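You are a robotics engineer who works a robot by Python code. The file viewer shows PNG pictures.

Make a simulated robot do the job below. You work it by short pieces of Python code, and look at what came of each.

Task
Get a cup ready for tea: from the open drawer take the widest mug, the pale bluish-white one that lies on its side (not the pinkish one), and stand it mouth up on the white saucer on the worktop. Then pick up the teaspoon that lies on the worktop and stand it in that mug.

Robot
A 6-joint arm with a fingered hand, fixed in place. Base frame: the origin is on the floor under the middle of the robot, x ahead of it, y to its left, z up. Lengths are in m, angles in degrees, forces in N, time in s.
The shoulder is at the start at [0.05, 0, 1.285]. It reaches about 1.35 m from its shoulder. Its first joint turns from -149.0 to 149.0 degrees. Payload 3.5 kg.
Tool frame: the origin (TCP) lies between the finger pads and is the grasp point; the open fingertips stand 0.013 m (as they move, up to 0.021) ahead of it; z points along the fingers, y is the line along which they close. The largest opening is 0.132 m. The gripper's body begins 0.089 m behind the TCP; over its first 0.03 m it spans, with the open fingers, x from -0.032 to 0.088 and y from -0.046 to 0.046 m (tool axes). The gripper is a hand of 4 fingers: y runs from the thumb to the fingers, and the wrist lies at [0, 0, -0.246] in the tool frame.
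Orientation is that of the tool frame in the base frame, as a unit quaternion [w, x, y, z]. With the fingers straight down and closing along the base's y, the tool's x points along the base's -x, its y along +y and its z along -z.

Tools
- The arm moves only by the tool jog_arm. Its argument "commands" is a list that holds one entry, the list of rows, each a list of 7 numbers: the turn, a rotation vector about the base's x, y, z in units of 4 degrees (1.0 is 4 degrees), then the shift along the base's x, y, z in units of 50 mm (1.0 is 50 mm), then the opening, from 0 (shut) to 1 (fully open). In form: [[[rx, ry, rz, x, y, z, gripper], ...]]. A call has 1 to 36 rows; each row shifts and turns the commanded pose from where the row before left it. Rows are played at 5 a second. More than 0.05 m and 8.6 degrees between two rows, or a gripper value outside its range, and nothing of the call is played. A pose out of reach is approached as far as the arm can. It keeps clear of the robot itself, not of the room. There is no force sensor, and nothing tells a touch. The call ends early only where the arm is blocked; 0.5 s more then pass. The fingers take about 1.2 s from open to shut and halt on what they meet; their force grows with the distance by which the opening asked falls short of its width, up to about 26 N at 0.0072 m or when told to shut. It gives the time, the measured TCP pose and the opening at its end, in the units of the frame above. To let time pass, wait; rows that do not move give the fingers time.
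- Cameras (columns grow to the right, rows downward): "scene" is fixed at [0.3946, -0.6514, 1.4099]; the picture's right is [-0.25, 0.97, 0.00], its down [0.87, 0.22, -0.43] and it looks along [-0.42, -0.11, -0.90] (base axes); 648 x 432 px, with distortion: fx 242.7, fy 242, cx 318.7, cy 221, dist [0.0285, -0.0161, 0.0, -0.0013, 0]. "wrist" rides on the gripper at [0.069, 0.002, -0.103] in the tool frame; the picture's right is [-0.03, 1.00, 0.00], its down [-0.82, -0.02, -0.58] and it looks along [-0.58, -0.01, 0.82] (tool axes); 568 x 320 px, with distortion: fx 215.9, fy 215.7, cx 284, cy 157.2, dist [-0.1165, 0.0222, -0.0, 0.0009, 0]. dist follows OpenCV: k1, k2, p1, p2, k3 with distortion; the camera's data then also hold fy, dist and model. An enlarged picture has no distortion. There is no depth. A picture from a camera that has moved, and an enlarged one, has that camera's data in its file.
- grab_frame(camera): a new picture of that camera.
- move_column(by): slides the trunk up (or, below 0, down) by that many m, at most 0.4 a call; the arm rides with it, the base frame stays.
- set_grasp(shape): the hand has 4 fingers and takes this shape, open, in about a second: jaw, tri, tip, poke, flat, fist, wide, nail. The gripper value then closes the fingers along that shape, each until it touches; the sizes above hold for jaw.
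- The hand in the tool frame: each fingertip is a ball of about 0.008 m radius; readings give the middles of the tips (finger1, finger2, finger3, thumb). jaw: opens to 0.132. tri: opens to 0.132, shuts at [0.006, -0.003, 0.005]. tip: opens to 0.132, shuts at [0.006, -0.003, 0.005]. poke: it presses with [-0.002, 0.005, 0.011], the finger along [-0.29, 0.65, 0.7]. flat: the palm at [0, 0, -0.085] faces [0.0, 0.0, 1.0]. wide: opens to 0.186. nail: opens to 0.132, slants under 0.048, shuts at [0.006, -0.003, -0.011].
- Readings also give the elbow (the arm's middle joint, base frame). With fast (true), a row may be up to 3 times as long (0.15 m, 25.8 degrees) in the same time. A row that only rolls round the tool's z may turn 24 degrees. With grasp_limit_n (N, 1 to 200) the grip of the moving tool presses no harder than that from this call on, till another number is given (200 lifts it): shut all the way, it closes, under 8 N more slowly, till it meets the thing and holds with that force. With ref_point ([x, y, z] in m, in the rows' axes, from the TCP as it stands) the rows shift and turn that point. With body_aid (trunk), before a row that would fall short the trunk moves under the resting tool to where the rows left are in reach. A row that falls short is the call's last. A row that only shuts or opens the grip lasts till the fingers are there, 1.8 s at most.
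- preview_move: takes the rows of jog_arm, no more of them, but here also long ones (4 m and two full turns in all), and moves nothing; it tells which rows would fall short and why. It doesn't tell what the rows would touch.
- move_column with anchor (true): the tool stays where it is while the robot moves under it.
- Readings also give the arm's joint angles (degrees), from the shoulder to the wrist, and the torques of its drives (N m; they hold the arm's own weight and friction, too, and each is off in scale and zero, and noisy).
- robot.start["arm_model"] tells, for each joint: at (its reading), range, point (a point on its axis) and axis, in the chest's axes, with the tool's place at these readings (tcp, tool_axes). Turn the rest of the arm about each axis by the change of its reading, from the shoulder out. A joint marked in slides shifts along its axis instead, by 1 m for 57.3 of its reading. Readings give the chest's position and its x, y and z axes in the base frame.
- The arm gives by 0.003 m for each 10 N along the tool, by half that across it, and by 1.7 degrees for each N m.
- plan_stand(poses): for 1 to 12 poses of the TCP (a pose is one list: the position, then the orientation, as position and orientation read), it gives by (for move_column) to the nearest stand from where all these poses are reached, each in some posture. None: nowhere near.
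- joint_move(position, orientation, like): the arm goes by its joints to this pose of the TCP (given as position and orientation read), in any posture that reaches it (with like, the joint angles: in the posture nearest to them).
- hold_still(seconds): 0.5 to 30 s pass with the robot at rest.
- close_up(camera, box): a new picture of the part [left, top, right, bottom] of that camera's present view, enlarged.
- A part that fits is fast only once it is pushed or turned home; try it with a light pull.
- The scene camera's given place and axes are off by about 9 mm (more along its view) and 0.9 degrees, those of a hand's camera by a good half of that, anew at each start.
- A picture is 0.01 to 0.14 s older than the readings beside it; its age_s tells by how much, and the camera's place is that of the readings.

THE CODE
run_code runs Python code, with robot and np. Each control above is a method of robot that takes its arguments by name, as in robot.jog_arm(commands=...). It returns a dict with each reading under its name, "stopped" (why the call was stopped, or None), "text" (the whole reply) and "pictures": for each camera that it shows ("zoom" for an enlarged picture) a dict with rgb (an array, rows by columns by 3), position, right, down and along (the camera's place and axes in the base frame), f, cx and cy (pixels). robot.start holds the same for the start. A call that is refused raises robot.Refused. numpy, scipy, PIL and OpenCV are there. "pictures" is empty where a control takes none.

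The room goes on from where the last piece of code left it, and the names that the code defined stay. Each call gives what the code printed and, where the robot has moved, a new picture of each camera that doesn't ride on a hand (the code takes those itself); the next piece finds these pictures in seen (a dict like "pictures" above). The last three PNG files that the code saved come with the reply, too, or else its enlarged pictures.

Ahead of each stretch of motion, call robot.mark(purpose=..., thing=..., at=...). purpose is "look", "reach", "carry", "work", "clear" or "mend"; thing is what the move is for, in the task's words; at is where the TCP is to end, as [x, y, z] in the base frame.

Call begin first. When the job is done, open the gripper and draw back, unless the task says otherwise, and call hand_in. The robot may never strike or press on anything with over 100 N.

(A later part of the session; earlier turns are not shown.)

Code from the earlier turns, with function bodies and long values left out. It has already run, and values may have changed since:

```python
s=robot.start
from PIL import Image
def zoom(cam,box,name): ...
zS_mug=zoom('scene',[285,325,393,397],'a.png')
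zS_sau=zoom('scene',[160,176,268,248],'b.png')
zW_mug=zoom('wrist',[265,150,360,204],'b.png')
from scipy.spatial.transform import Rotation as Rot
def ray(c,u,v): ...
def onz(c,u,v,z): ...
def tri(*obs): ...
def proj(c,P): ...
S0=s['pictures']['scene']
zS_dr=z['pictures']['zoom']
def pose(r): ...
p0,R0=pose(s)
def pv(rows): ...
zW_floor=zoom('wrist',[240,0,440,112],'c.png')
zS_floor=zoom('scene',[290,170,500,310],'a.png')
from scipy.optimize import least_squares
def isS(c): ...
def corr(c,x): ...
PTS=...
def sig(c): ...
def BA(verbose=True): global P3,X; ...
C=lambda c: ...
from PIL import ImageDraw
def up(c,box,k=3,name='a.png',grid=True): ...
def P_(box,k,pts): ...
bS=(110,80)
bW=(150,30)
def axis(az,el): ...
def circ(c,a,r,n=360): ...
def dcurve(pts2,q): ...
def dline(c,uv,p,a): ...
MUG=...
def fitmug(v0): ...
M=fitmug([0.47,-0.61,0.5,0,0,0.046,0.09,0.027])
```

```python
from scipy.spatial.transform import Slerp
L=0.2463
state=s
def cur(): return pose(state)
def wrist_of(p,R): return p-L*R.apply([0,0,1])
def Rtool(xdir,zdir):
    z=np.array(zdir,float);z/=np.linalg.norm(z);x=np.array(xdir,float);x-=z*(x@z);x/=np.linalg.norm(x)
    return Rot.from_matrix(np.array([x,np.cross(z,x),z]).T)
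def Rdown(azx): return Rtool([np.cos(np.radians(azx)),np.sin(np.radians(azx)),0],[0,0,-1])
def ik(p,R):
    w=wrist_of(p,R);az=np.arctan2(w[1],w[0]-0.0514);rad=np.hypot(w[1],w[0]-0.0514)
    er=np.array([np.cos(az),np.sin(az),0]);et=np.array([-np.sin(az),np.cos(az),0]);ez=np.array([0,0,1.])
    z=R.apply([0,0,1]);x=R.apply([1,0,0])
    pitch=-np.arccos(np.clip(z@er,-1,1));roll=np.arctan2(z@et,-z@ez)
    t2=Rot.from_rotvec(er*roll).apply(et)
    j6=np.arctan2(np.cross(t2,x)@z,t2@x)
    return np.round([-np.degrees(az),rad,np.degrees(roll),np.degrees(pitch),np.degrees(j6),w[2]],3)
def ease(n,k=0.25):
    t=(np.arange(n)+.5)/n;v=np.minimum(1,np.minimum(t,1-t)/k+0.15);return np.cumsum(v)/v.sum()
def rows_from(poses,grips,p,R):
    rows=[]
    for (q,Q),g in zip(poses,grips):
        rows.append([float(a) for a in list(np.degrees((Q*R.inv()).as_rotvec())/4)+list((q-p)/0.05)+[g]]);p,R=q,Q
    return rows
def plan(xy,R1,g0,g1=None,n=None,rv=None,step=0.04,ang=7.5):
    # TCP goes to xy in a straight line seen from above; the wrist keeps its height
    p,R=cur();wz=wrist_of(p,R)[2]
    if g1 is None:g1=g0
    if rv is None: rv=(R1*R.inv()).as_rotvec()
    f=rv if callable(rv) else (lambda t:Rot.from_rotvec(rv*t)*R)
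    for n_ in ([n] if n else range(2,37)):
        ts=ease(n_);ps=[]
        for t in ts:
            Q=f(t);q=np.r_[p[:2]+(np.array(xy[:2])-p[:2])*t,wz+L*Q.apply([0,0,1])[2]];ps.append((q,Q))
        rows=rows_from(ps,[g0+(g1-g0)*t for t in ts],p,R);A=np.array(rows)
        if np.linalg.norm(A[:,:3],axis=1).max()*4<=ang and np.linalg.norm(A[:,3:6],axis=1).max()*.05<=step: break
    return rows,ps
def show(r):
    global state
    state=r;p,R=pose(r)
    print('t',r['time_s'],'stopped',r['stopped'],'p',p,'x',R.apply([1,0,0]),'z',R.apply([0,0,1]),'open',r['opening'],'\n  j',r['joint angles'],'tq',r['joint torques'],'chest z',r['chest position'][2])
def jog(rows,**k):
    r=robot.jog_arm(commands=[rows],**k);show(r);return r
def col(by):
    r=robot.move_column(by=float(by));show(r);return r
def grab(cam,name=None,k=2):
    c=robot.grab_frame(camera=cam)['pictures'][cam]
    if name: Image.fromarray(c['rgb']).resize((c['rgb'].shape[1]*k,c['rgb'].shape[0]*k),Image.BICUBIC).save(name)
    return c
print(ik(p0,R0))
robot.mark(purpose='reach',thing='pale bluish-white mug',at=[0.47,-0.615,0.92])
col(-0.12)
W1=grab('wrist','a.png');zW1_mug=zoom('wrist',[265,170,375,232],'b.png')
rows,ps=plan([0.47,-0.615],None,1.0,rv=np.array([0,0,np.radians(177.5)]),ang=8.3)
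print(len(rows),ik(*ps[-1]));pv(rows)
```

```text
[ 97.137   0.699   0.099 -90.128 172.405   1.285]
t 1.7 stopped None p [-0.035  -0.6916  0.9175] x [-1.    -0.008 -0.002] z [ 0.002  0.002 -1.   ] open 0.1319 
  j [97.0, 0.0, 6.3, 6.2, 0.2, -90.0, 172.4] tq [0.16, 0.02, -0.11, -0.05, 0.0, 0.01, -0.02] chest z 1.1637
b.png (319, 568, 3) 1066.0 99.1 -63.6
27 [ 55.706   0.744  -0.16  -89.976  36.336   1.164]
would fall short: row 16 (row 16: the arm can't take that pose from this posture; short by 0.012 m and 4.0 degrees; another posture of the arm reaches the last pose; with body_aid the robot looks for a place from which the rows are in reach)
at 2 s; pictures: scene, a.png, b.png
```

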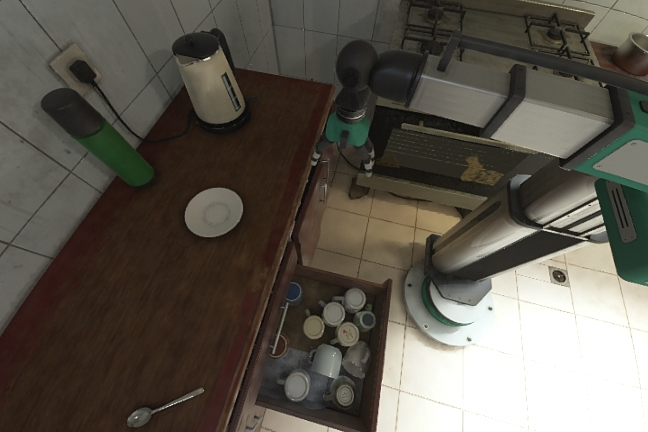

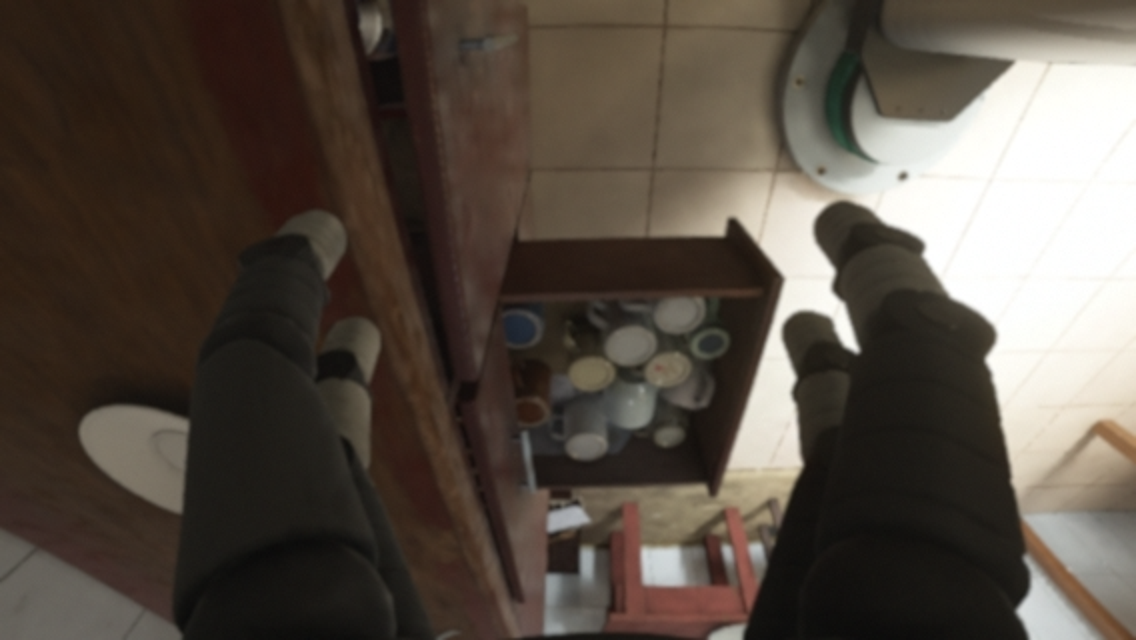

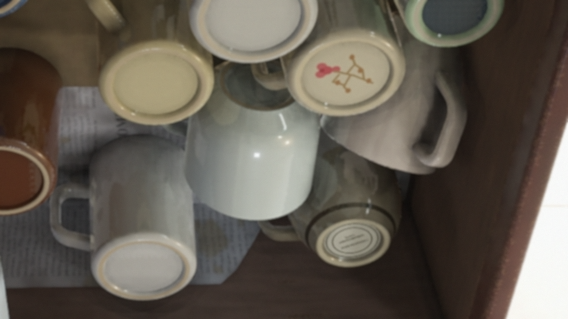

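```python
for q in ps[13:18]: print(q[0],ik(*q))
for n in (22,30,36):
    r_,ps_=plan([0.47,-0.615],None,1.0,rv=np.array([0,0,np.radians(177.5)]),n=n);pv(r_)
pv([[0,0,22.2,5.05,.77,0,1],[0,0,22.2,5.05,.77,0,1]])
pv([[0,0,44.4,0,0,0,1]])
pv([[0,0,0,10.1,1.54,0,1]])
pv([[0,0,2,.455,.07,0,1]]*22)
print(np.array(rows)[13:18])
```

```text
[ 0.2289 -0.6516  0.9175] [ 74.729   0.676  -0.088 -90.136 102.053   1.164]
[ 0.2517 -0.6481  0.9175] [ 72.787   0.679  -0.102 -90.126  95.975   1.164]
[ 0.2745 -0.6446  0.9175] [ 70.866   0.683  -0.114 -90.115  89.877   1.164]
[ 0.2974 -0.6412  0.9175] [ 68.968   0.687  -0.126 -90.102  83.755   1.164]
[ 0.3202 -0.6377  0.9175] [ 67.098   0.692  -0.136 -90.088  77.605   1.164]
every row is in reach
every row is in reach
every row is in reach
would fall short: row 2 (row 2: the arm can't take that pose from this posture; short by 0.147 m and 51.0 degrees; another posture of the arm reaches the last pose; with body_aid the robot looks for a place from which the rows are in reach)
every row is in reach
would fall short: row 1 (row 1: joint 6 at its end (1 is at the shoulder); short by 0.501 m and 1.0 degrees; another posture of the arm reaches the last pose; with body_aid the robot looks for a place from which the rows are in reach)
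would fall short: row 16 (row 16: the arm can't take that pose from this posture; short by 0.012 m and 4.0 degrees; another posture of the arm reaches the last pose; with body_aid the robot looks for a place from which the rows are in reach)
[[ 0.      0.      2.0049  0.4563  0.0692  0.      1.    ]
 [ 0.     -0.      2.0049  0.4563  0.0692  0.      1.    ]
 [ 0.      0.      2.0049  0.4563  0.0692  0.      1.    ]
 [-0.      0.      2.0049  0.4563  0.0692  0.      1.    ]
 [ 0.      0.      2.0049  0.4563  0.0692  0.      1.    ]]
at 2 s; pictures: scene
```

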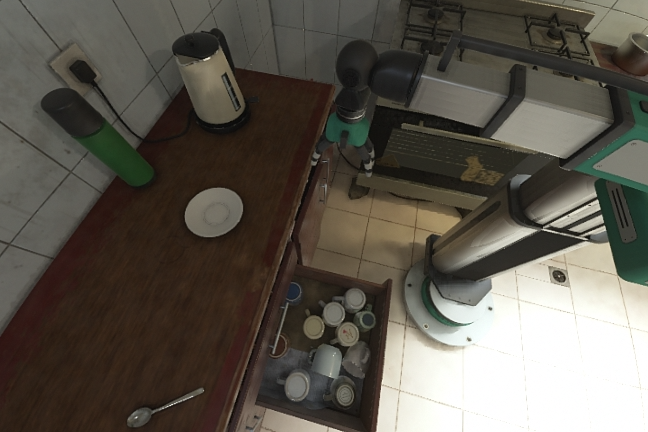

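```python
rows,ps=plan([0.47,-0.615],None,1.0,rv=np.array([0,0,np.radians(177.5)]),n=30)
r=jog(rows)
W2=grab('wrist','a.png')
print(proj(C(W2),[[0.44,-0.6,0.49],[0.165,-0.988,0.845]]))
```

```text
t 8.1 stopped None p [ 0.4705 -0.6177  0.9184] x [ 0.9994 -0.034  -0.006 ] z [-0.006   0.0021 -1.    ] open 0.1319 
  j [55.7, 0.0, 7.7, 7.7, -0.2, -90.2, 36.3] tq [0.34, -0.02, -0.53, -0.51, 0.08, -0.03, 0.0] chest z 1.1647
[[279.1526  58.7742]
 [498.3672 256.9646]]
at 8 s; pictures: scene, a.png
```

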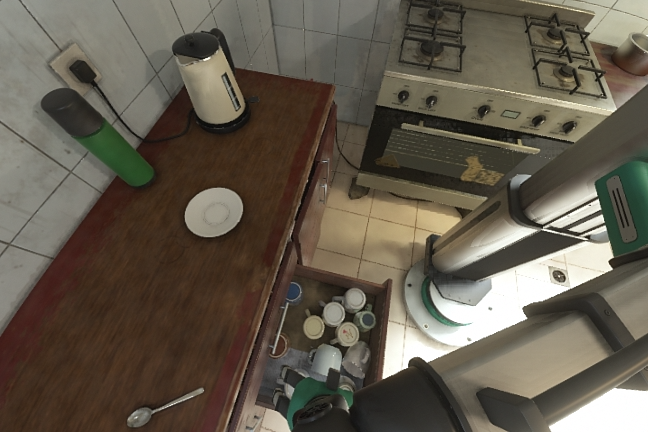

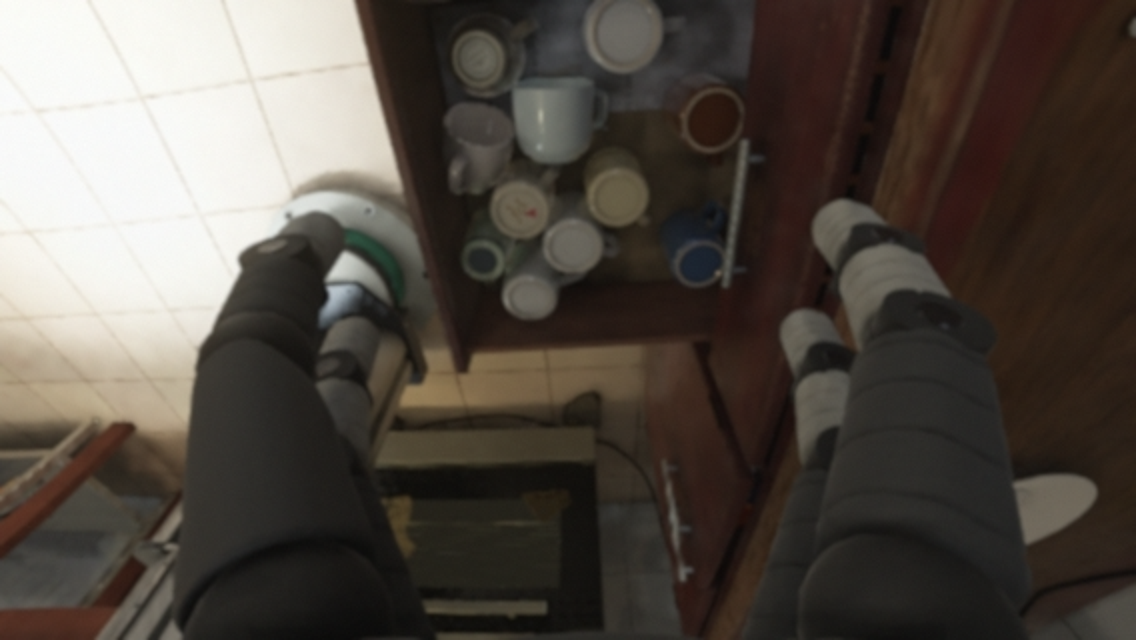

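```python
zW2_mug=zoom('wrist',[205,0,375,130],'a.png')
zW2_sau=zoom('wrist',[468,215,568,285],'tmp.png')
zS2_hand=zoom('scene',[255,340,385,432],'tmp2.png')
print('stove',onz(C(S0),420,195,0.12),onz(C(S0),600,105,0.85))
robot.mark(purpose='reach',thing='pale bluish-white mug',at=[0.47,-0.618,0.625])
col(-0.293)
W3=grab('wrist','b.png')
zW3_mug=zoom('wrist',[165,10,365,160],'c.png')
```

```text
a.png (319, 568, 3) 478.5 269.5 379.5
tmp.png (319, 568, 3) 794.2 -701.0 -233.8
tmp2.png (436, 648, 3) 1167.3 317.0 -569.6
stove [-0.5667 -0.2291  0.12  ] [-0.5687  0.1138  0.85  ]
t 11.7 stopped None p [ 0.4698 -0.6168  0.6255] x [ 0.9994 -0.034  -0.004 ] z [-0.004   0.0021 -1.    ] open 0.1319 
  j [55.7, 0.0, 7.7, 7.6, -0.1, -90.2, 36.3] tq [0.04, 0.02, 0.24, -0.03, 0.03, 0.01, -0.01] chest z 0.8707
c.png (319, 568, 3) 417.7 326.5 313.3
at 12 s; pictures: scene, tmp2.png, b.png, c.png
```

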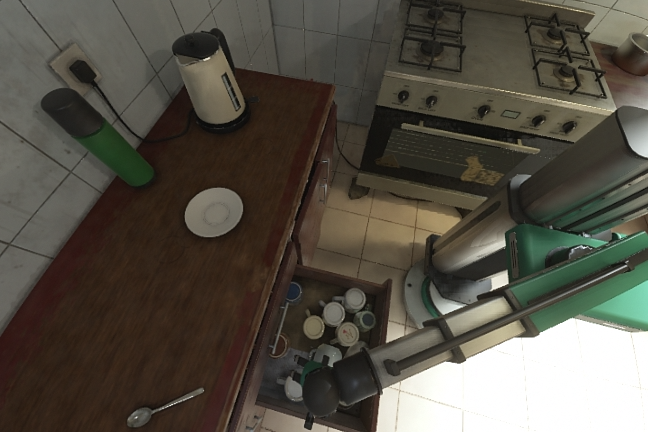

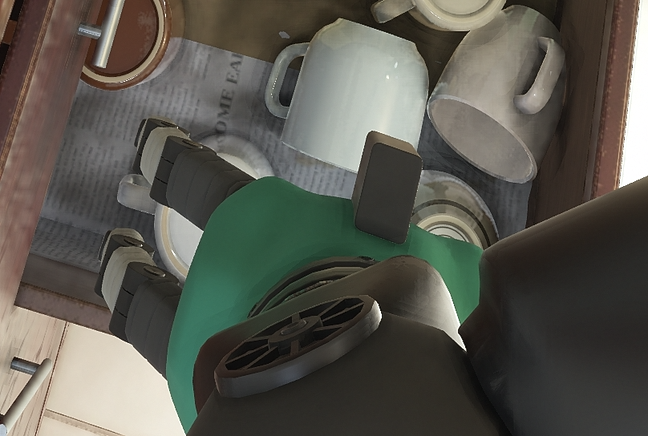

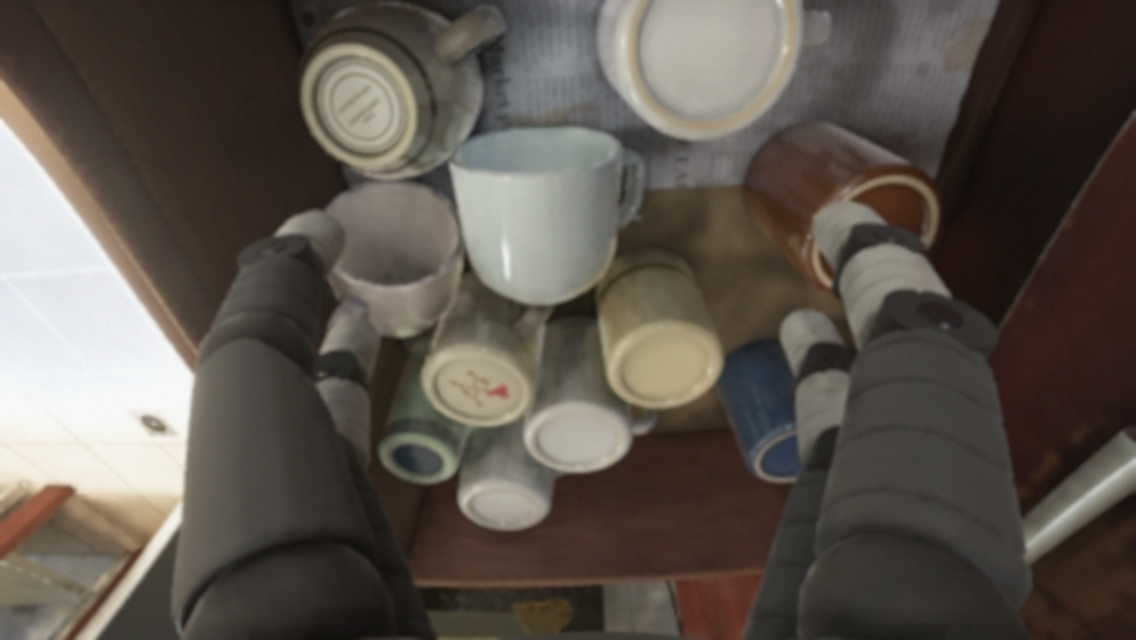

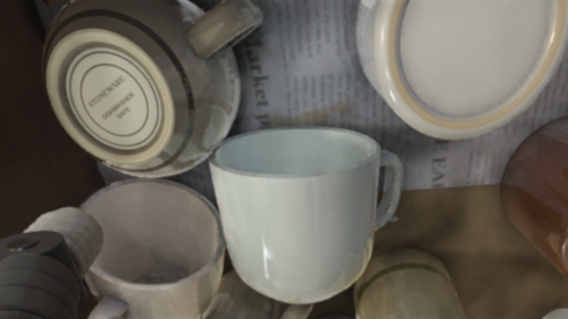

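```python
zW3_a=zoom('wrist',[215,45,335,160],'tmp.png')
zW3_b=zoom('wrist',[145,5,265,100],'tmp.png')
zW3_c=zoom('wrist',[185,150,365,270],'tmp.png')
zW3_d=zoom('wrist',[150,70,260,175],'tmp.png')
zW3_e=zoom('wrist',[270,50,365,120],'tmp.png')
up(zW3_a,(100,0,480,319),3,'a.png');up(zW3_b,(60,0,510,319),2,'b.png');up(zW3_c,(0,0,568,319),2,'c.png')
```

```text
tmp.png (319, 568, 3) 572.3 309.6 311.5
tmp.png (319, 568, 3) 612.4 531.9 482.9
tmp.png (319, 568, 3) 541.6 309.2 18.5
tmp.png (319, 568, 3) 614.6 522.5 265.7
tmp.png (319, 568, 3) 920.3 134.3 478.6
at 12 s; pictures: a.png, b.png, c.png
```

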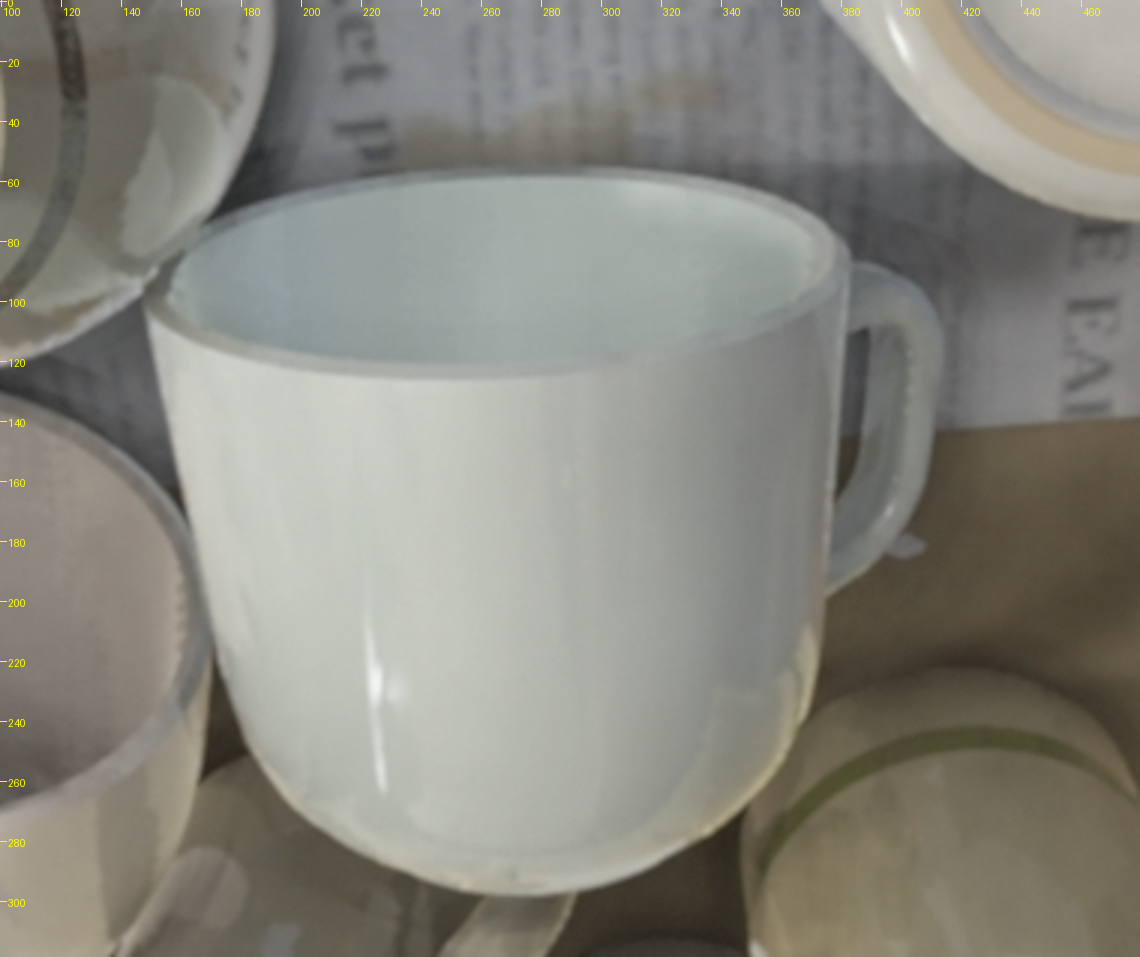

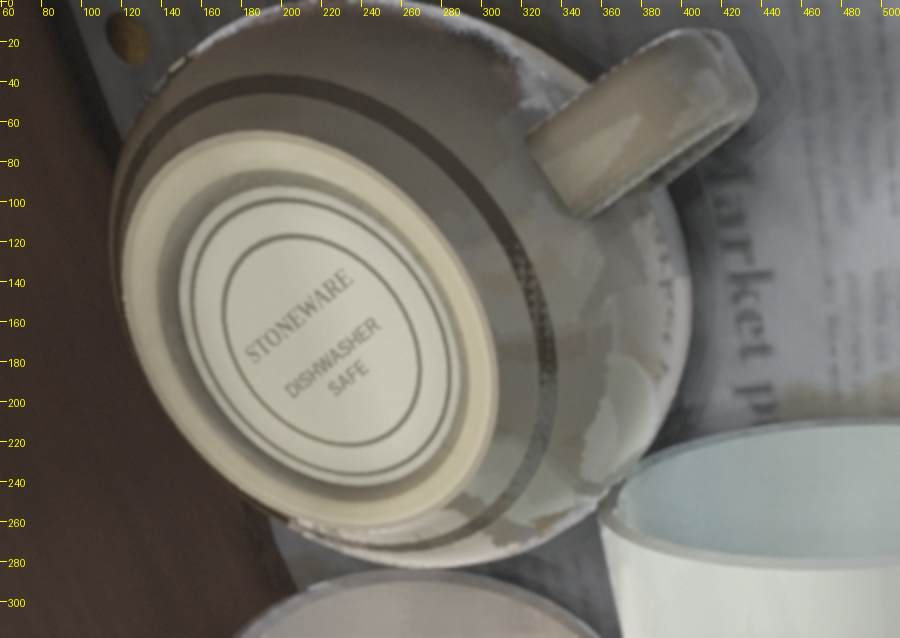

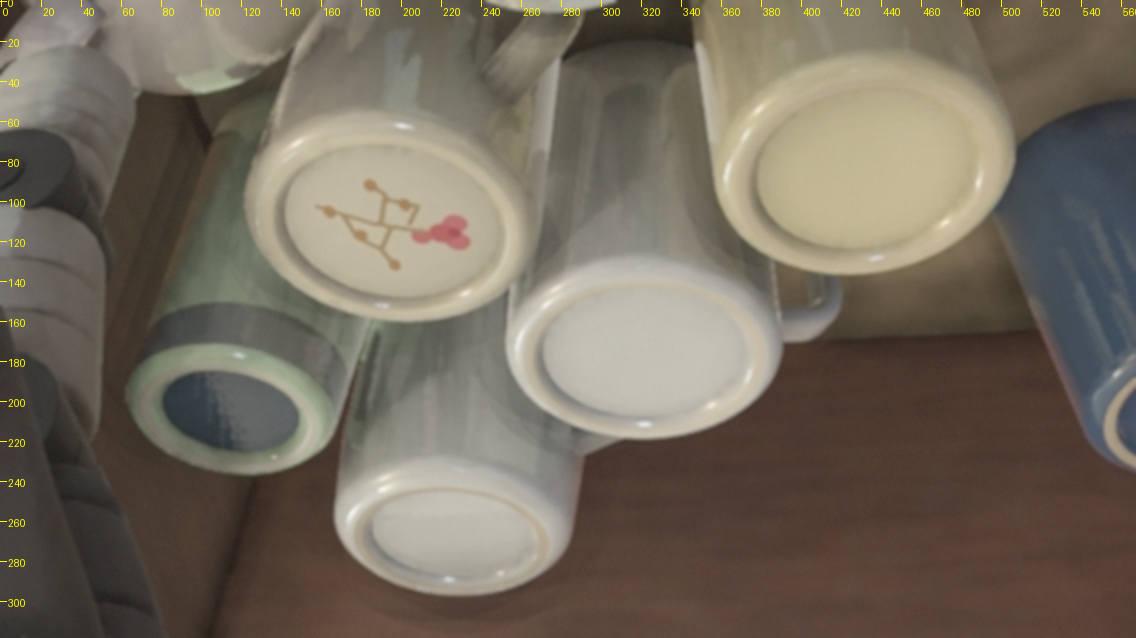

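```python
up(zW3_d,(100,0,480,319),3,'a.png');up(zW3_e,(60,0,510,319),2,'b.png');up(zW2_mug,(100,0,480,319),3,'c.png')
```

```text
at 12 s; pictures: a.png, b.png, c.png
```

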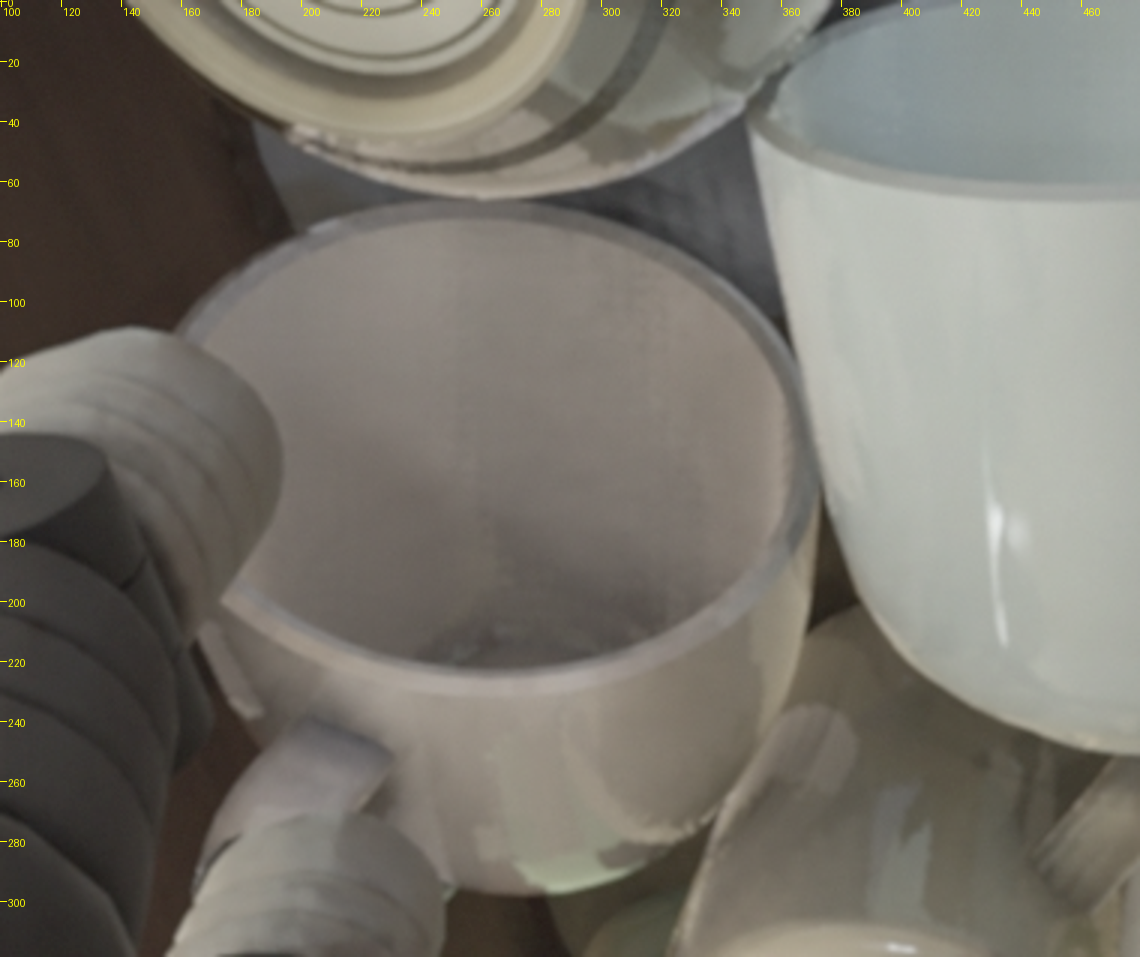

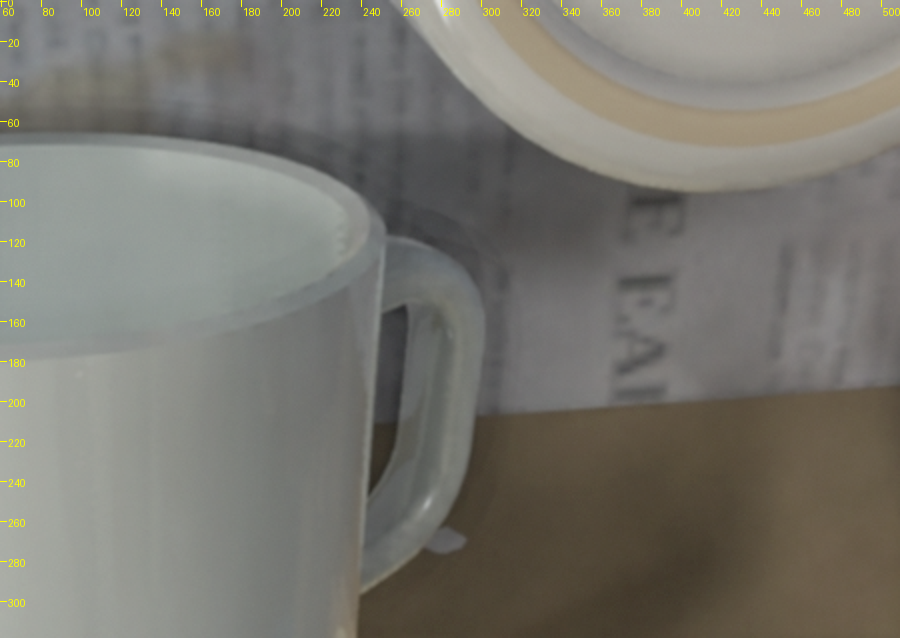

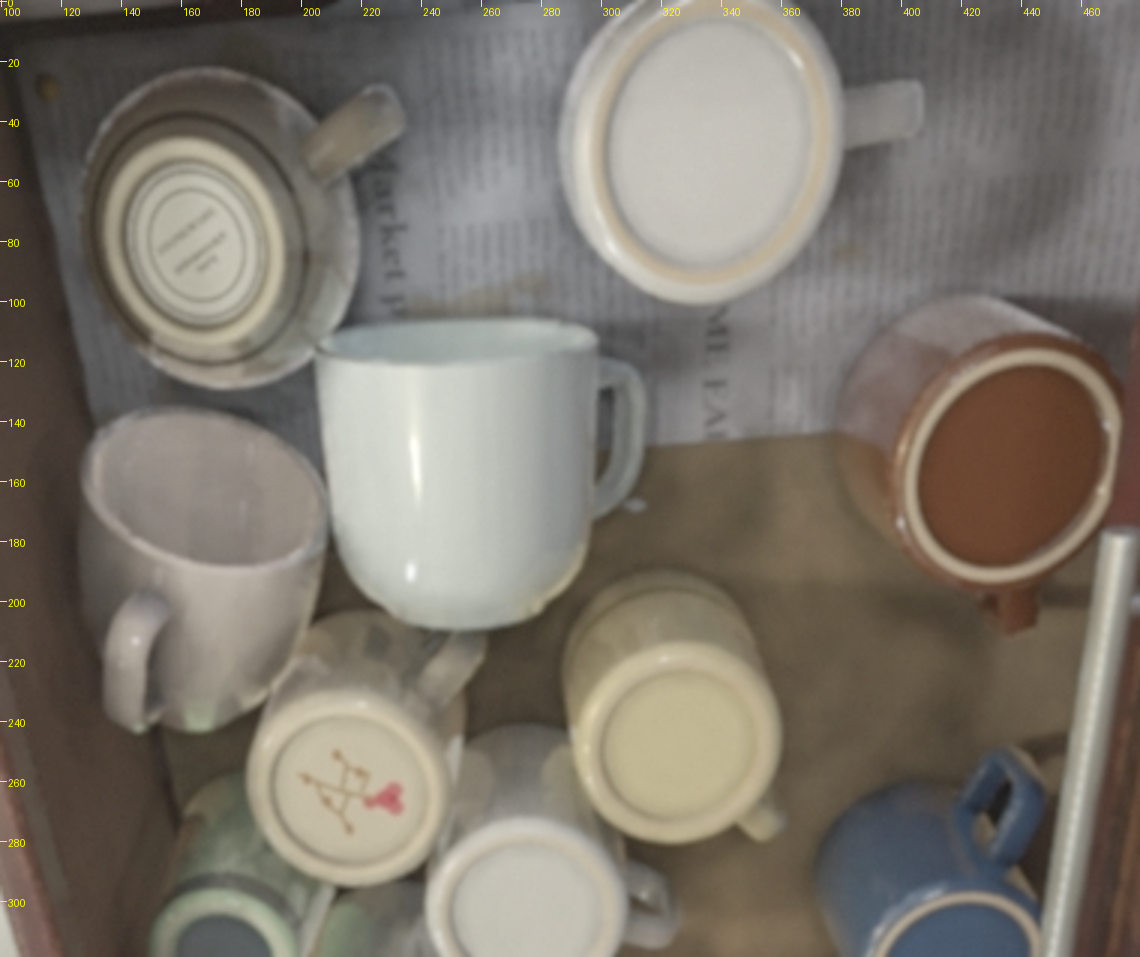

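```python
def U(box,k,u,v): return (box[0]+(u+.5)/k-.5,box[1]+(v+.5)/k-.5)
PTS['flower']=[(zS_mug,354,42),(zW_mug,342.7,61.3),(zW3_c,227.3,115.8),(zW2_mug,230.3,265.7),(zW1_mug,324,70)]
PTS['chip']=[(zS_mug,160.3,135.7),(zW3_e,282.8,269.8),(zW2_mug,311.3,168)]
PTS['stone']=[(zS_dr,362,343),(zW_mug,379,256),(zW1_mug,352,241),(zW3_b,221,170),(zW2_mug,165,80.7)]
PTS['cream']+=[(zW3_c,434,83.5),(zW2_mug,326,248),(zW1_mug,157,83)]
PTS['wnear']+=[(zW2_mug,336,47),(zW1_mug,145,267)]
PTS['wmid']+=[(zW3_c,323,176),(zW2_mug,275,303)]
PTS['wfar']+=[(zW3_c,227,266)]
PTS['green']+=[(zW3_c,115,205.5)]
PTS['fl2']=[(zS_mug,389,32),(zW3_c,197.3,132.3),(zW_mug,*U((150,30),3,669,51)),(zW2_mug,*U((100,0),3,350,830))]
PTS['newsA']=[(zS_mug,96,186),(zW3_e,*U((60,0),2,640,357))]
del PTS['newsA']
BA()
```

```text
cost 29.811993228259503 scene [-0.0012 -0.0114 -0.0115] [ 0.4033  0.6008 -0.5739] wrist [-0.0033  0.0039  0.0005] [ 0.1764 -0.0034  0.1518]
flower [ 0.3431 -0.5659  0.5354] [0.0006 0.0006 0.0014] [[0.4, -0.1], [-0.7, 0.3], [0.0, 0.0], [0.4, -0.2], [2.8, -0.2]]
stone [ 0.5129 -0.5263  0.5286] [0.0008 0.0011 0.0017] [[-0.1, -0.5], [-2.2, -0.1], [4.2, 0.2], [-0.0, 0.0], [-0.1, -0.2]]
cream [ 0.3549 -0.668   0.5319] [0.0005 0.0006 0.0015] [[-1.1, 0.0], [-1.7, 0.3], [-0.4, 0.2], [0.6, -0.2], [2.1, -0.4]]
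wnear [ 0.5275 -0.674   0.5372] [0.0008 0.0012 0.0019] [[-1.9, 0.8], [-1.6, -0.9], [-0.2, 0.4], [2.7, 0.2]]
wmid [ 0.2965 -0.6112  0.5374] [0.001  0.0005 0.0017] [[1.1, -0.3], [-0.6, 0.9], [-0.3, -0.3], [0.6, 0.6]]
wfar [ 0.2311 -0.5506  0.5489] [0.0011 0.0006 0.0015] [[1.0, 2.4], [-0.1, -0.4], [0.3, 0.1]]
green [ 0.2876 -0.4966  0.5445] [0.001  0.0007 0.0015] [[0.7, -0.3], [0.0, 0.4], [0.2, -0.1]]
dcorner [ 0.1482 -0.4491  0.6001] [0.0011 0.0014 0.0023] [[-1.2, 0.1], [0.6, -0.0]]
sp_end [ 0.5327 -0.8448  0.8327] [0.0017 0.0017 0.002 ] [[1.3, 0.5], [-2.0, 0.1]]
sp_neck [ 0.5871 -0.9197  0.8422] [0.002  0.0019 0.0021] [[1.2, 0.6], [-2.7, 0.1]]
sp_tip [ 0.6177 -0.9586  0.836 ] [0.0022 0.0021 0.0022] [[-1.2, -0.7], [5.4, -0.2]]
t1 [-0.101  -0.4974  0.0004] [0.0014 0.0021 0.002 ] [[-0.2, 0.5], [0.0, -0.2]]
t3 [ 0.2006 -0.198  -0.0001] [0.0022 0.0019 0.0019] [[0.0, -0.1], [-0.0, 0.0]]
b1 [-0.0044 -0.2127  0.049 ] [0.0019 0.0032 0.0067] [[0.6, -0.1], [-0.3, 0.0]]
b2 [ 0.1835 -0.1085  0.0491] [0.0024 0.0033 0.0061] [[0.5, -0.1], [-0.3, 0.0]]
b3 [0.19   0.1042 0.0532] [0.0029 0.0043 0.0062] [[0.0, -0.0], [-0.0, 0.0]]
chip [ 0.4173 -0.659   0.4488] [0.001  0.0008 0.0028] [[-1.5, -0.5], [-0.8, 0.4], [0.4, -0.5]]
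fl2 [ 0.3324 -0.5488  0.5355] [0.0008 0.0006 0.0015] [[-0.5, -1.9], [-0.0, 0.1], [-0.3, 0.3], [-0.3, -0.4]]
[0.  0.1] [-0.4 -0.8] [1.2 4.7] [-5.3 -2. ] [ 1.9 -0.3] [ 1.5 -4.9]
at 12 s; pictures: none, as the robot has not moved
```

```python
def UU(box,k,pts): return [U(box,k,*p) for p in pts]
b3=(100,0)
MUG['rim']+=[(zW3_a,UU(b3,3,[(144,298),(205,226),(330,184),(480,168),(600,166),(740,184),(820,218),(848,260),(190,341),(300,370),(440,380),(580,373)])),
             (zW2_mug,UU(b3,3,[(316,347),(380,324),(500,318),(580,324),(599,338),(400,365)]))]
MUG['side']+=[(zW3_a,UU(b3,3,[(150,335),(172,440),(198,570),(846,320),(838,450),(828,570)])),(zW2_mug,UU(b3,3,[(319,380),(326,450),(599,370),(596,440),(592,510)]))]
M=fitmug(M)
def fitcirc(obs,v0,fixaxis=False):
    def res(v):
        a=np.array([0,0,1.]) if fixaxis else axis(v[4],v[5]);out=[]
        for cam,pts in obs:
            K=C(cam);q=proj(K,circ(v[:3],a,v[3]));dist=np.linalg.norm(v[:3]-K['position'])
            out+=[dcurve(q,np.array(p))*dist/K['f'] for p in pts]
        return np.array(out)*1000
    o=least_squares(res,v0,x_scale=0.01);print(o.x[:4],np.degrees(o.x[4:]),'rms',np.sqrt(np.mean(o.fun**2)));return o.x
PK=fitcirc([(zS_mug,UU(bS,3,[(690,440),(715,520),(780,595),(900,680),(1030,727),(1100,690),(1080,610),(990,515),(870,430),(760,395)])),
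 (zW3_d,UU(b3,3,[(180,328),(310,232),(480,200),(640,225),(770,320),(818,470),(770,595),(650,672),(500,695),(340,668),(225,602)])),
 (zW2_mug,UU(b3,3,[(82,470),(110,422),(180,407),(270,435),(326,505),(300,560),(220,575),(130,545)]))],[0.445,-0.51,0.49,0.043,-0.3,0.3])
ST=fitcirc([(zS_mug,UU(bS,3,[(490,870),(520,785),(680,678),(790,700),(900,790),(948,890)])),
 (zW3_b,UU((60,0),2,[(585,85),(675,215),(692,310),(665,420),(520,550),(420,567)])),
 (zW2_mug,UU(b3,3,[(210,67),(290,102),(358,230),(335,315),(225,388),(160,368),(120,100)]))],[0.512,-0.527,0.45,0.045],True)
print('stone rings')
fitcirc([(zW3_b,UU((60,0),2,[(270,82),(430,135),(530,280),(548,380),(490,505),(380,548)])),(zW2_mug,UU(b3,3,[(190,115),(280,170),(303,250),(270,335),(200,360),(100,220)]))],[0.512,-0.527,0.51,0.035],True)
print('handle',tri((C(zS_mug),*U(bS,3,113,440)),(C(zW3_e),*U((60,0),2,452,290)),(C(zW_mug),*U(bW,3,100,322))))
print('handle',tri((C(zS_mug),*U(bS,3,160,235)),(C(zW3_e),*U((60,0),2,432,505))))
print('wall top', [tri((C(zS_dr),*a),(C(W2),*b)) for a,b in [((483,49),(231,184))]])
```

```text
rim centre [ 0.4802 -0.598   0.4929] az,el [-2.2442  2.1124] r,h,rf [0.0454 0.0839 0.0271] rms mm 0.8090199379875364
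[ 0.4426 -0.5126  0.5039  0.0406] [-20.9692  24.2155] rms 0.5540243335978153
[ 0.5122 -0.5274  0.4876  0.0435] [] rms 1.9893668569955147
stone rings
[ 0.5128 -0.5271  0.524   0.0304] [] rms 0.786859522154138
handle (array([ 0.4615, -0.6554,  0.4625]), [0.0028, 0.0018, 0.0012])
handle (array([ 0.4279, -0.6543,  0.4604]), [0.0009, 0.0009])
wall top [(array([ 0.1411, -0.4447,  0.5793]), [0.0023, 0.0023])]
at 12 s; pictures: none, as the robot has not moved
```

```python
def ray_prof(cam,uv,c0,a,hs,rs):
    # signed miss distance of a ray to a body of revolution
    o,d=ray(C(cam),*uv);t0=(c0-o)@d;t=t0+np.linspace(-.12,.12,481);P=o+np.outer(t,d)
    return sd_rev(P,c0,a,hs,rs).min()
def sd_rev(P,c0,a,hs,rs):
    Q=P-c0;h=Q@a;r=np.linalg.norm(Q-np.outer(h,a),axis=1)
    V=np.array([[hs[0],0]]+list(zip(hs,rs))+[[hs[-1],0]]);q=np.stack([h,r],1);dm=np.full(len(P),9.)
    for A,B in zip(V[:-1],V[1:]):
        d=B-A;t=np.clip((q-A)@d/(d@d+1e-15),0,1);dm=np.minimum(dm,np.linalg.norm(A+np.outer(t,d)-q,axis=1))
    ins=(h>hs[0])&(h<hs[-1])&(r<np.interp(h,hs,rs));return np.where(ins,-dm,dm)
STobs=[(zS_mug,UU(bS,3,[(490,870),(520,785),(680,678),(790,700),(900,790),(948,890)])),
 (zW3_b,UU((60,0),2,[(585,85),(675,215),(692,310),(665,420),(520,550),(420,567),(110,220),(140,110),(230,25)])),
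 (zW2_mug,UU(b3,3,[(210,67),(290,102),(358,230),(335,315),(225,388),(160,368),(120,100),(82,200)])),
 (zW_mug,UU(bW,3,[(478,590),(500,645),(838,590),(835,520),(810,450),(740,410),(670,398)]))]
hsS=np.array([0,0.02,0.04,0.055,0.067,0.076,0.082])
def res(v):
    c0=np.array([0.5127,-0.5271,0.449]);r=[ray_prof(cam,p,c0,np.array([0,0,1.]),hsS,v)*1000 for cam,ps_ in STobs for p in ps_]
    return np.r_[r,np.diff(v,2)*150,(v[5]-0.0304)*1000,(v[6]-0.026)*1000]
o=least_squares(res,[.043,.042,.04,.038,.035,.03,.026],x_scale=.01,diff_step=1e-3);rsS=o.x;print(rsS,np.round(o.fun,1))
PKobs=[(zS_mug,UU(bS,3,[(705,385),(750,310),(800,215),(845,155),(1030,56),(1120,85),(1190,170),(1190,490),(1140,610)])),
 (zW2_mug,UU(b3,3,[(322,560),(300,640),(270,693),(200,733),(80,560),(95,630)])),(zW3_d,UU(b3,3,[(815,560),(795,670),(720,810),(540,895)]))]
hsP=np.array([0,0.015,0.03,0.045,0.06,0.072,0.08]);aP=-axis(PK[4],PK[5])
def res(v):
    r=[ray_prof(cam,p,PK[:3],aP,hsP*v[7],v[:7])*1000 for cam,ps_ in PKobs for p in ps_]
    return np.r_[r,np.diff(v[:7],2)*100,(v[0]-PK[3])*1000]
o=least_squares(res,[.04,.04,.04,.038,.035,.03,.024,1],x_scale=.01,diff_step=1e-3);rsP=o.x[:7];hsP=hsP*o.x[7];print(hsP,rsP,np.round(o.fun,1))
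print('floor edge +x',onz(C(zW2_mug),*U(b3,3,30,28),0.449),onz(C(zW2_mug),*U(b3,3,330,2),0.449),'front',onz(C(zW2_mug),*U(b3,3,60,250),0.449))
```

```text
[0.0402 0.0277 0.0429 0.0402 0.0365 0.0305 0.026 ] [-0.4 -0.2 -0.1  0.5  0.3  0.1 -0.4 -0.4 -0.3  0.7 -0.3  0.3 -0.2  0.  -0.2 -0.8 -1.1 -0.3 -1.9  0.5  1.1  0.2 -0.6 -2.  -1.7  0.9  0.9  4.1 -5.4
 -8.8  4.2 -2.7 -0.1 -0.3  0.2  0.1 -0. ]
[0.     0.0166 0.0332 0.0499 0.0665 0.0798 0.0886] [0.0409 0.0414 0.0411 0.0397 0.0354 0.0292 0.0248] [ 0.4 -0.7  0.2  0.6 -0.5  0.9 -0.7  1.1  0.3 -0.2 -0.4  0.8  0.4 -0.6 -1.6  0.1  0.2  0.2 -0.1 -0.1 -0.1 -0.3 -0.2  0.2  0.3]
floor edge +x [ 0.5692 -0.4698  0.449 ] [ 0.5697 -0.5651  0.449 ] front [ 0.5098 -0.4648  0.449 ]
at 12 s; pictures: none, as the robot has not moved
```

```python
rsS=np.array([0.041,0.0425,0.0425,0.040,0.0365,0.0305,0.026])
for uv in [(140,338),(200,362),(290,378),(400,402)]: print('newsedge',onz(C(zS_dr),*uv,0.449))
for uv in [(135,358),(250,392),(420,432)]: print('wall top',onz(C(zS_dr),*uv,0.58))
aM=axis(M[3],M[4]);cM=M[:3];rM=M[5];hM=M[6]
hsM=np.array([0,0.055,0.066,0.075,0.081,hM]);rsM=np.array([rM,rM,0.043,0.037,0.029,0.027])
eY=np.cross([0,0,1.],aM);eY/=np.linalg.norm(eY);eZ=np.cross(aM,eY)
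hd=-eY*np.cos(np.radians(29))-eZ*np.sin(np.radians(29));ht=np.cross(aM,hd)
hp=[(0.016,0.045),(0.016,0.06),(0.022,0.067),(0.045,0.067),(0.056,0.06),(0.059,0.045)]
HP=np.array([cM-aM*(a[0]+(b[0]-a[0])*t)+hd*(a[1]+(b[1]-a[1])*t)+ht*w for a,b in zip(hp[:-1],hp[1:]) for t in np.linspace(0,1,8) for w in(-.003,.003)])
def fing(half,sx,sy):
    pts=[];rs=[]
    for zz,yy,rr in [(0.005,0,.0085),(-.002,0,.0085),(-.011,0,.0100),(-.02,0,.0098),(-.03,0,.0098),(-.042,0,.012),(-.06,-.008,.0125)]:
        pts.append([sx*.018,sy*(half+.008+yy),zz]);rs.append(rr)
    return np.array(pts),np.array(rs)
def gpose(a,th,h,upo):
    a,th=np.radians([a,th])
    y=-(eY*np.cos(th)+eZ*np.sin(th));n=eZ*np.cos(th)-eY*np.sin(th)
    z=-(n*np.cos(a)+aM*np.sin(a));x=np.cross(y,z);R=Rot.from_matrix(np.array([x,y,z]).T)
    return cM-aM*h+n*upo-z*0.005,R
def clear(p,R,half,side=0,desc=True):
    out={}
    for nm,sx,sy in(('A+',1,-1),('B+',-1,-1),('A-',1,1),('B-',-1,1)):
        q,rs=fing(half,sx,sy);q[:,1]+=side;P=p+R.apply(q)
        if desc: P=np.concatenate([P+[0,0,dz] for dz in np.arange(0,.05,.004)]);rs=np.tile(rs,13)
        if sy<0:
            out[nm+'st']=(sd_rev(P,np.array([0.5127,-0.5271,0.449]),np.array([0,0,1.]),hsS,rsS)-rs).min()
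            out[nm+'pk']=(sd_rev(P,PK[:3],aP,hsP,rsP)-rs).min()
        else: out[nm+'h']=(np.linalg.norm(P[:,None]-HP[None],axis=2).min(1)-.003-rs).min()
        out[nm+'m']=(sd_rev(P,cM,-aM,hsM,rsM)-rs).min()
    return out
res_=[]
for a in(-5,0,5,10,15,20):
  for th in(5,10,15,20):
    for h in np.arange(.02,.05,.002):
      for upo in(0,.004,.008,.012):
        p,R=gpose(a,th,h,upo);c=clear(p,R,rM+.003)
        res_.append((min(v for k,v in c.items() if k[-1]!='m'),a,th,h,upo))
for upo in(0,.004,.008,.012):
    for r_ in sorted([r for r in res_ if r[4]==upo],reverse=True)[:5]: print(np.round(r_,4))
```

```text
newsedge [ 0.5913 -0.7948  0.449 ]
newsedge [ 0.596  -0.7115  0.449 ]
newsedge [ 0.5831 -0.5957  0.449 ]
newsedge [ 0.5721 -0.4557  0.449 ]
wall top [ 0.5829 -0.7747  0.58  ]
wall top [ 0.5801 -0.6426  0.58  ]
wall top [ 0.5675 -0.4569  0.58  ]
[-0.0024 -5.     20.      0.028   0.    ]
[-0.0027 -5.     20.      0.026   0.    ]
[-0.0031  0.     20.      0.028   0.    ]
[-0.0035  0.     20.      0.026   0.    ]
[-0.0039  0.     15.      0.028   0.    ]
[-0.     0.    20.     0.028  0.004]
[-0.0006 -5.     20.      0.028   0.004 ]
[-0.0009 -5.     20.      0.026   0.004 ]
[-0.0014  5.     20.      0.028   0.004 ]
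[-0.0017  0.     20.      0.03    0.004 ]
[ 0.0018  0.     20.      0.028   0.008 ]
[ 0.0013 -5.     20.      0.028   0.008 ]
[ 0.0012 -5.     20.      0.026   0.008 ]
[ 0.0011  5.     20.      0.028   0.008 ]
[ 0.0009  5.     20.      0.03    0.008 ]
[ 0.0039 -5.     20.      0.026   0.012 ]
[ 0.0037  0.     20.      0.028   0.012 ]
[ 0.0036 10.     20.      0.03    0.012 ]
[ 0.0032  5.     20.      0.028   0.012 ]
[ 0.0031 -5.     20.      0.028   0.012 ]
at 12 s; pictures: none, as the robot has not moved
```

```python
pG,RG=gpose(4,20,0.028,0.007)
pG=pG-RG.apply([0,0,0.006])   # tips stand farther ahead at a part opening
print(pG,RG.as_matrix().T,ik(pG,RG))
robot.mark(purpose='reach',thing='pale bluish-white mug',at=[float(v) for v in pG])
rows,ps=plan(pG,RG,1.0,0.745,ang=4);print(len(rows));pv(rows)
r=jog(rows);print(r['fingertips'])
W4=grab('wrist','a.png')
```

```text
[ 0.4521 -0.6031  0.5088] [[ 0.9995 -0.0153 -0.0287]
 [-0.0242 -0.9395 -0.3418]
 [-0.0218  0.3423 -0.9393]] [  59.427    0.798    9.392 -107.806   33.215    0.74 ]
7
every row is in reach
t 13.5 stopped None p [ 0.4529 -0.6048  0.6397] x [ 0.9995 -0.0137 -0.0267] z [-0.0206  0.3353 -0.9419] open 0.0892 
  j [59.3, 0.0, 9.2, 9.1, 9.2, -107.4, 33.1] tq [0.37, 0.05, 0.59, 0.53, 0.22, -0.4, -0.03] chest z 0.8716
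[[0.0175, 0.0453, 0.0063], [-0.0181, 0.045, 0.0064], [-0.0177, -0.045, 0.0073], [0.0178, -0.0493, 0.0068]]
at 14 s; pictures: scene, a.png
```

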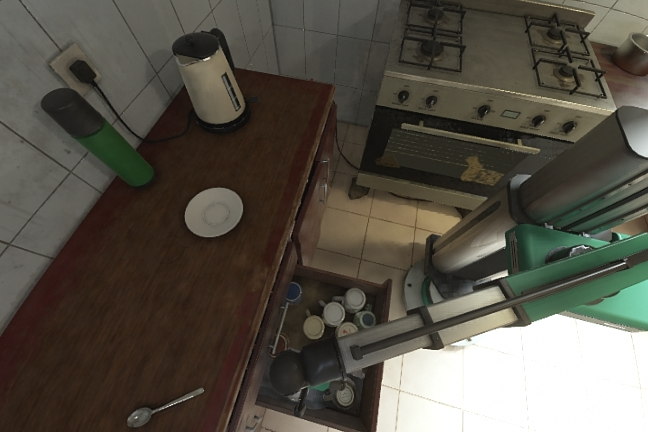

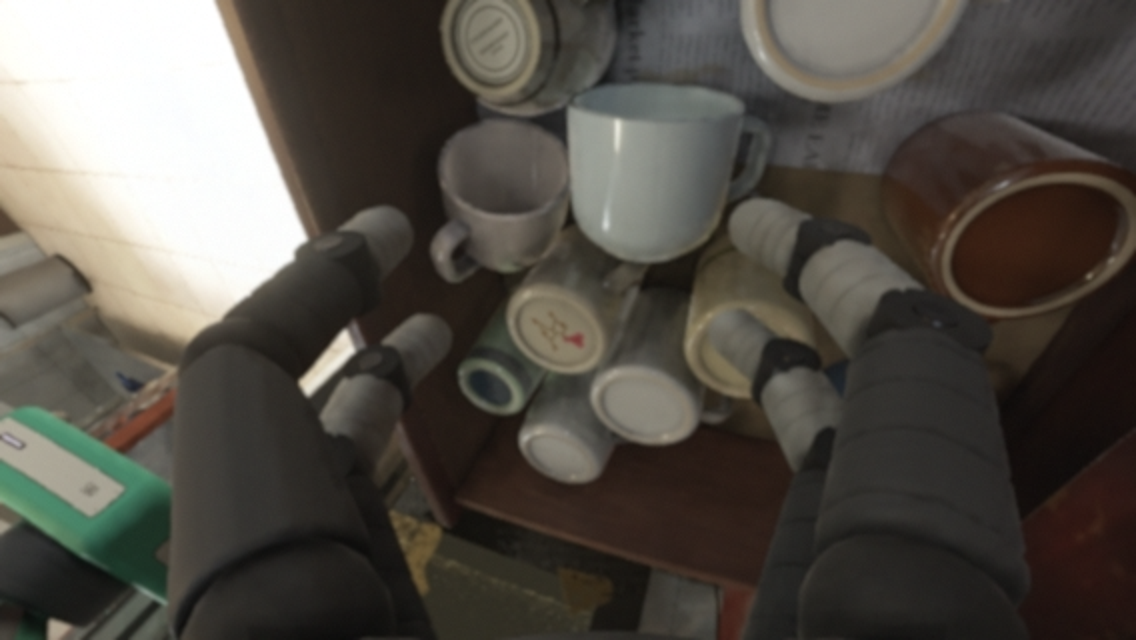

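```python
r=robot.hold_still(seconds=0.5);show(r);print(r['fingertips'])
W4=grab('wrist','a.png')
zS4=zoom('scene',[255,330,375,425],'b.png')
```

```text
t 14.2 stopped None p [ 0.4528 -0.605   0.6397] x [ 0.9995 -0.0137 -0.0267] z [-0.0206  0.3353 -0.9419] open 0.0966 
  j [59.3, 0.0, 9.2, 9.1, 9.2, -107.5, 33.1] tq [-0.04, 0.01, 0.05, 0.02, 0.19, -0.3, -0.02] chest z 0.8716
[[0.018, 0.0567, 0.0057], [-0.0179, 0.0571, 0.0057], [-0.018, -0.0572, 0.0055], [0.0181, -0.0573, 0.0053]]
b.png (436, 648, 3) 1130.5 340.4 -505.7
at 14 s; pictures: scene, a.png, b.png
```

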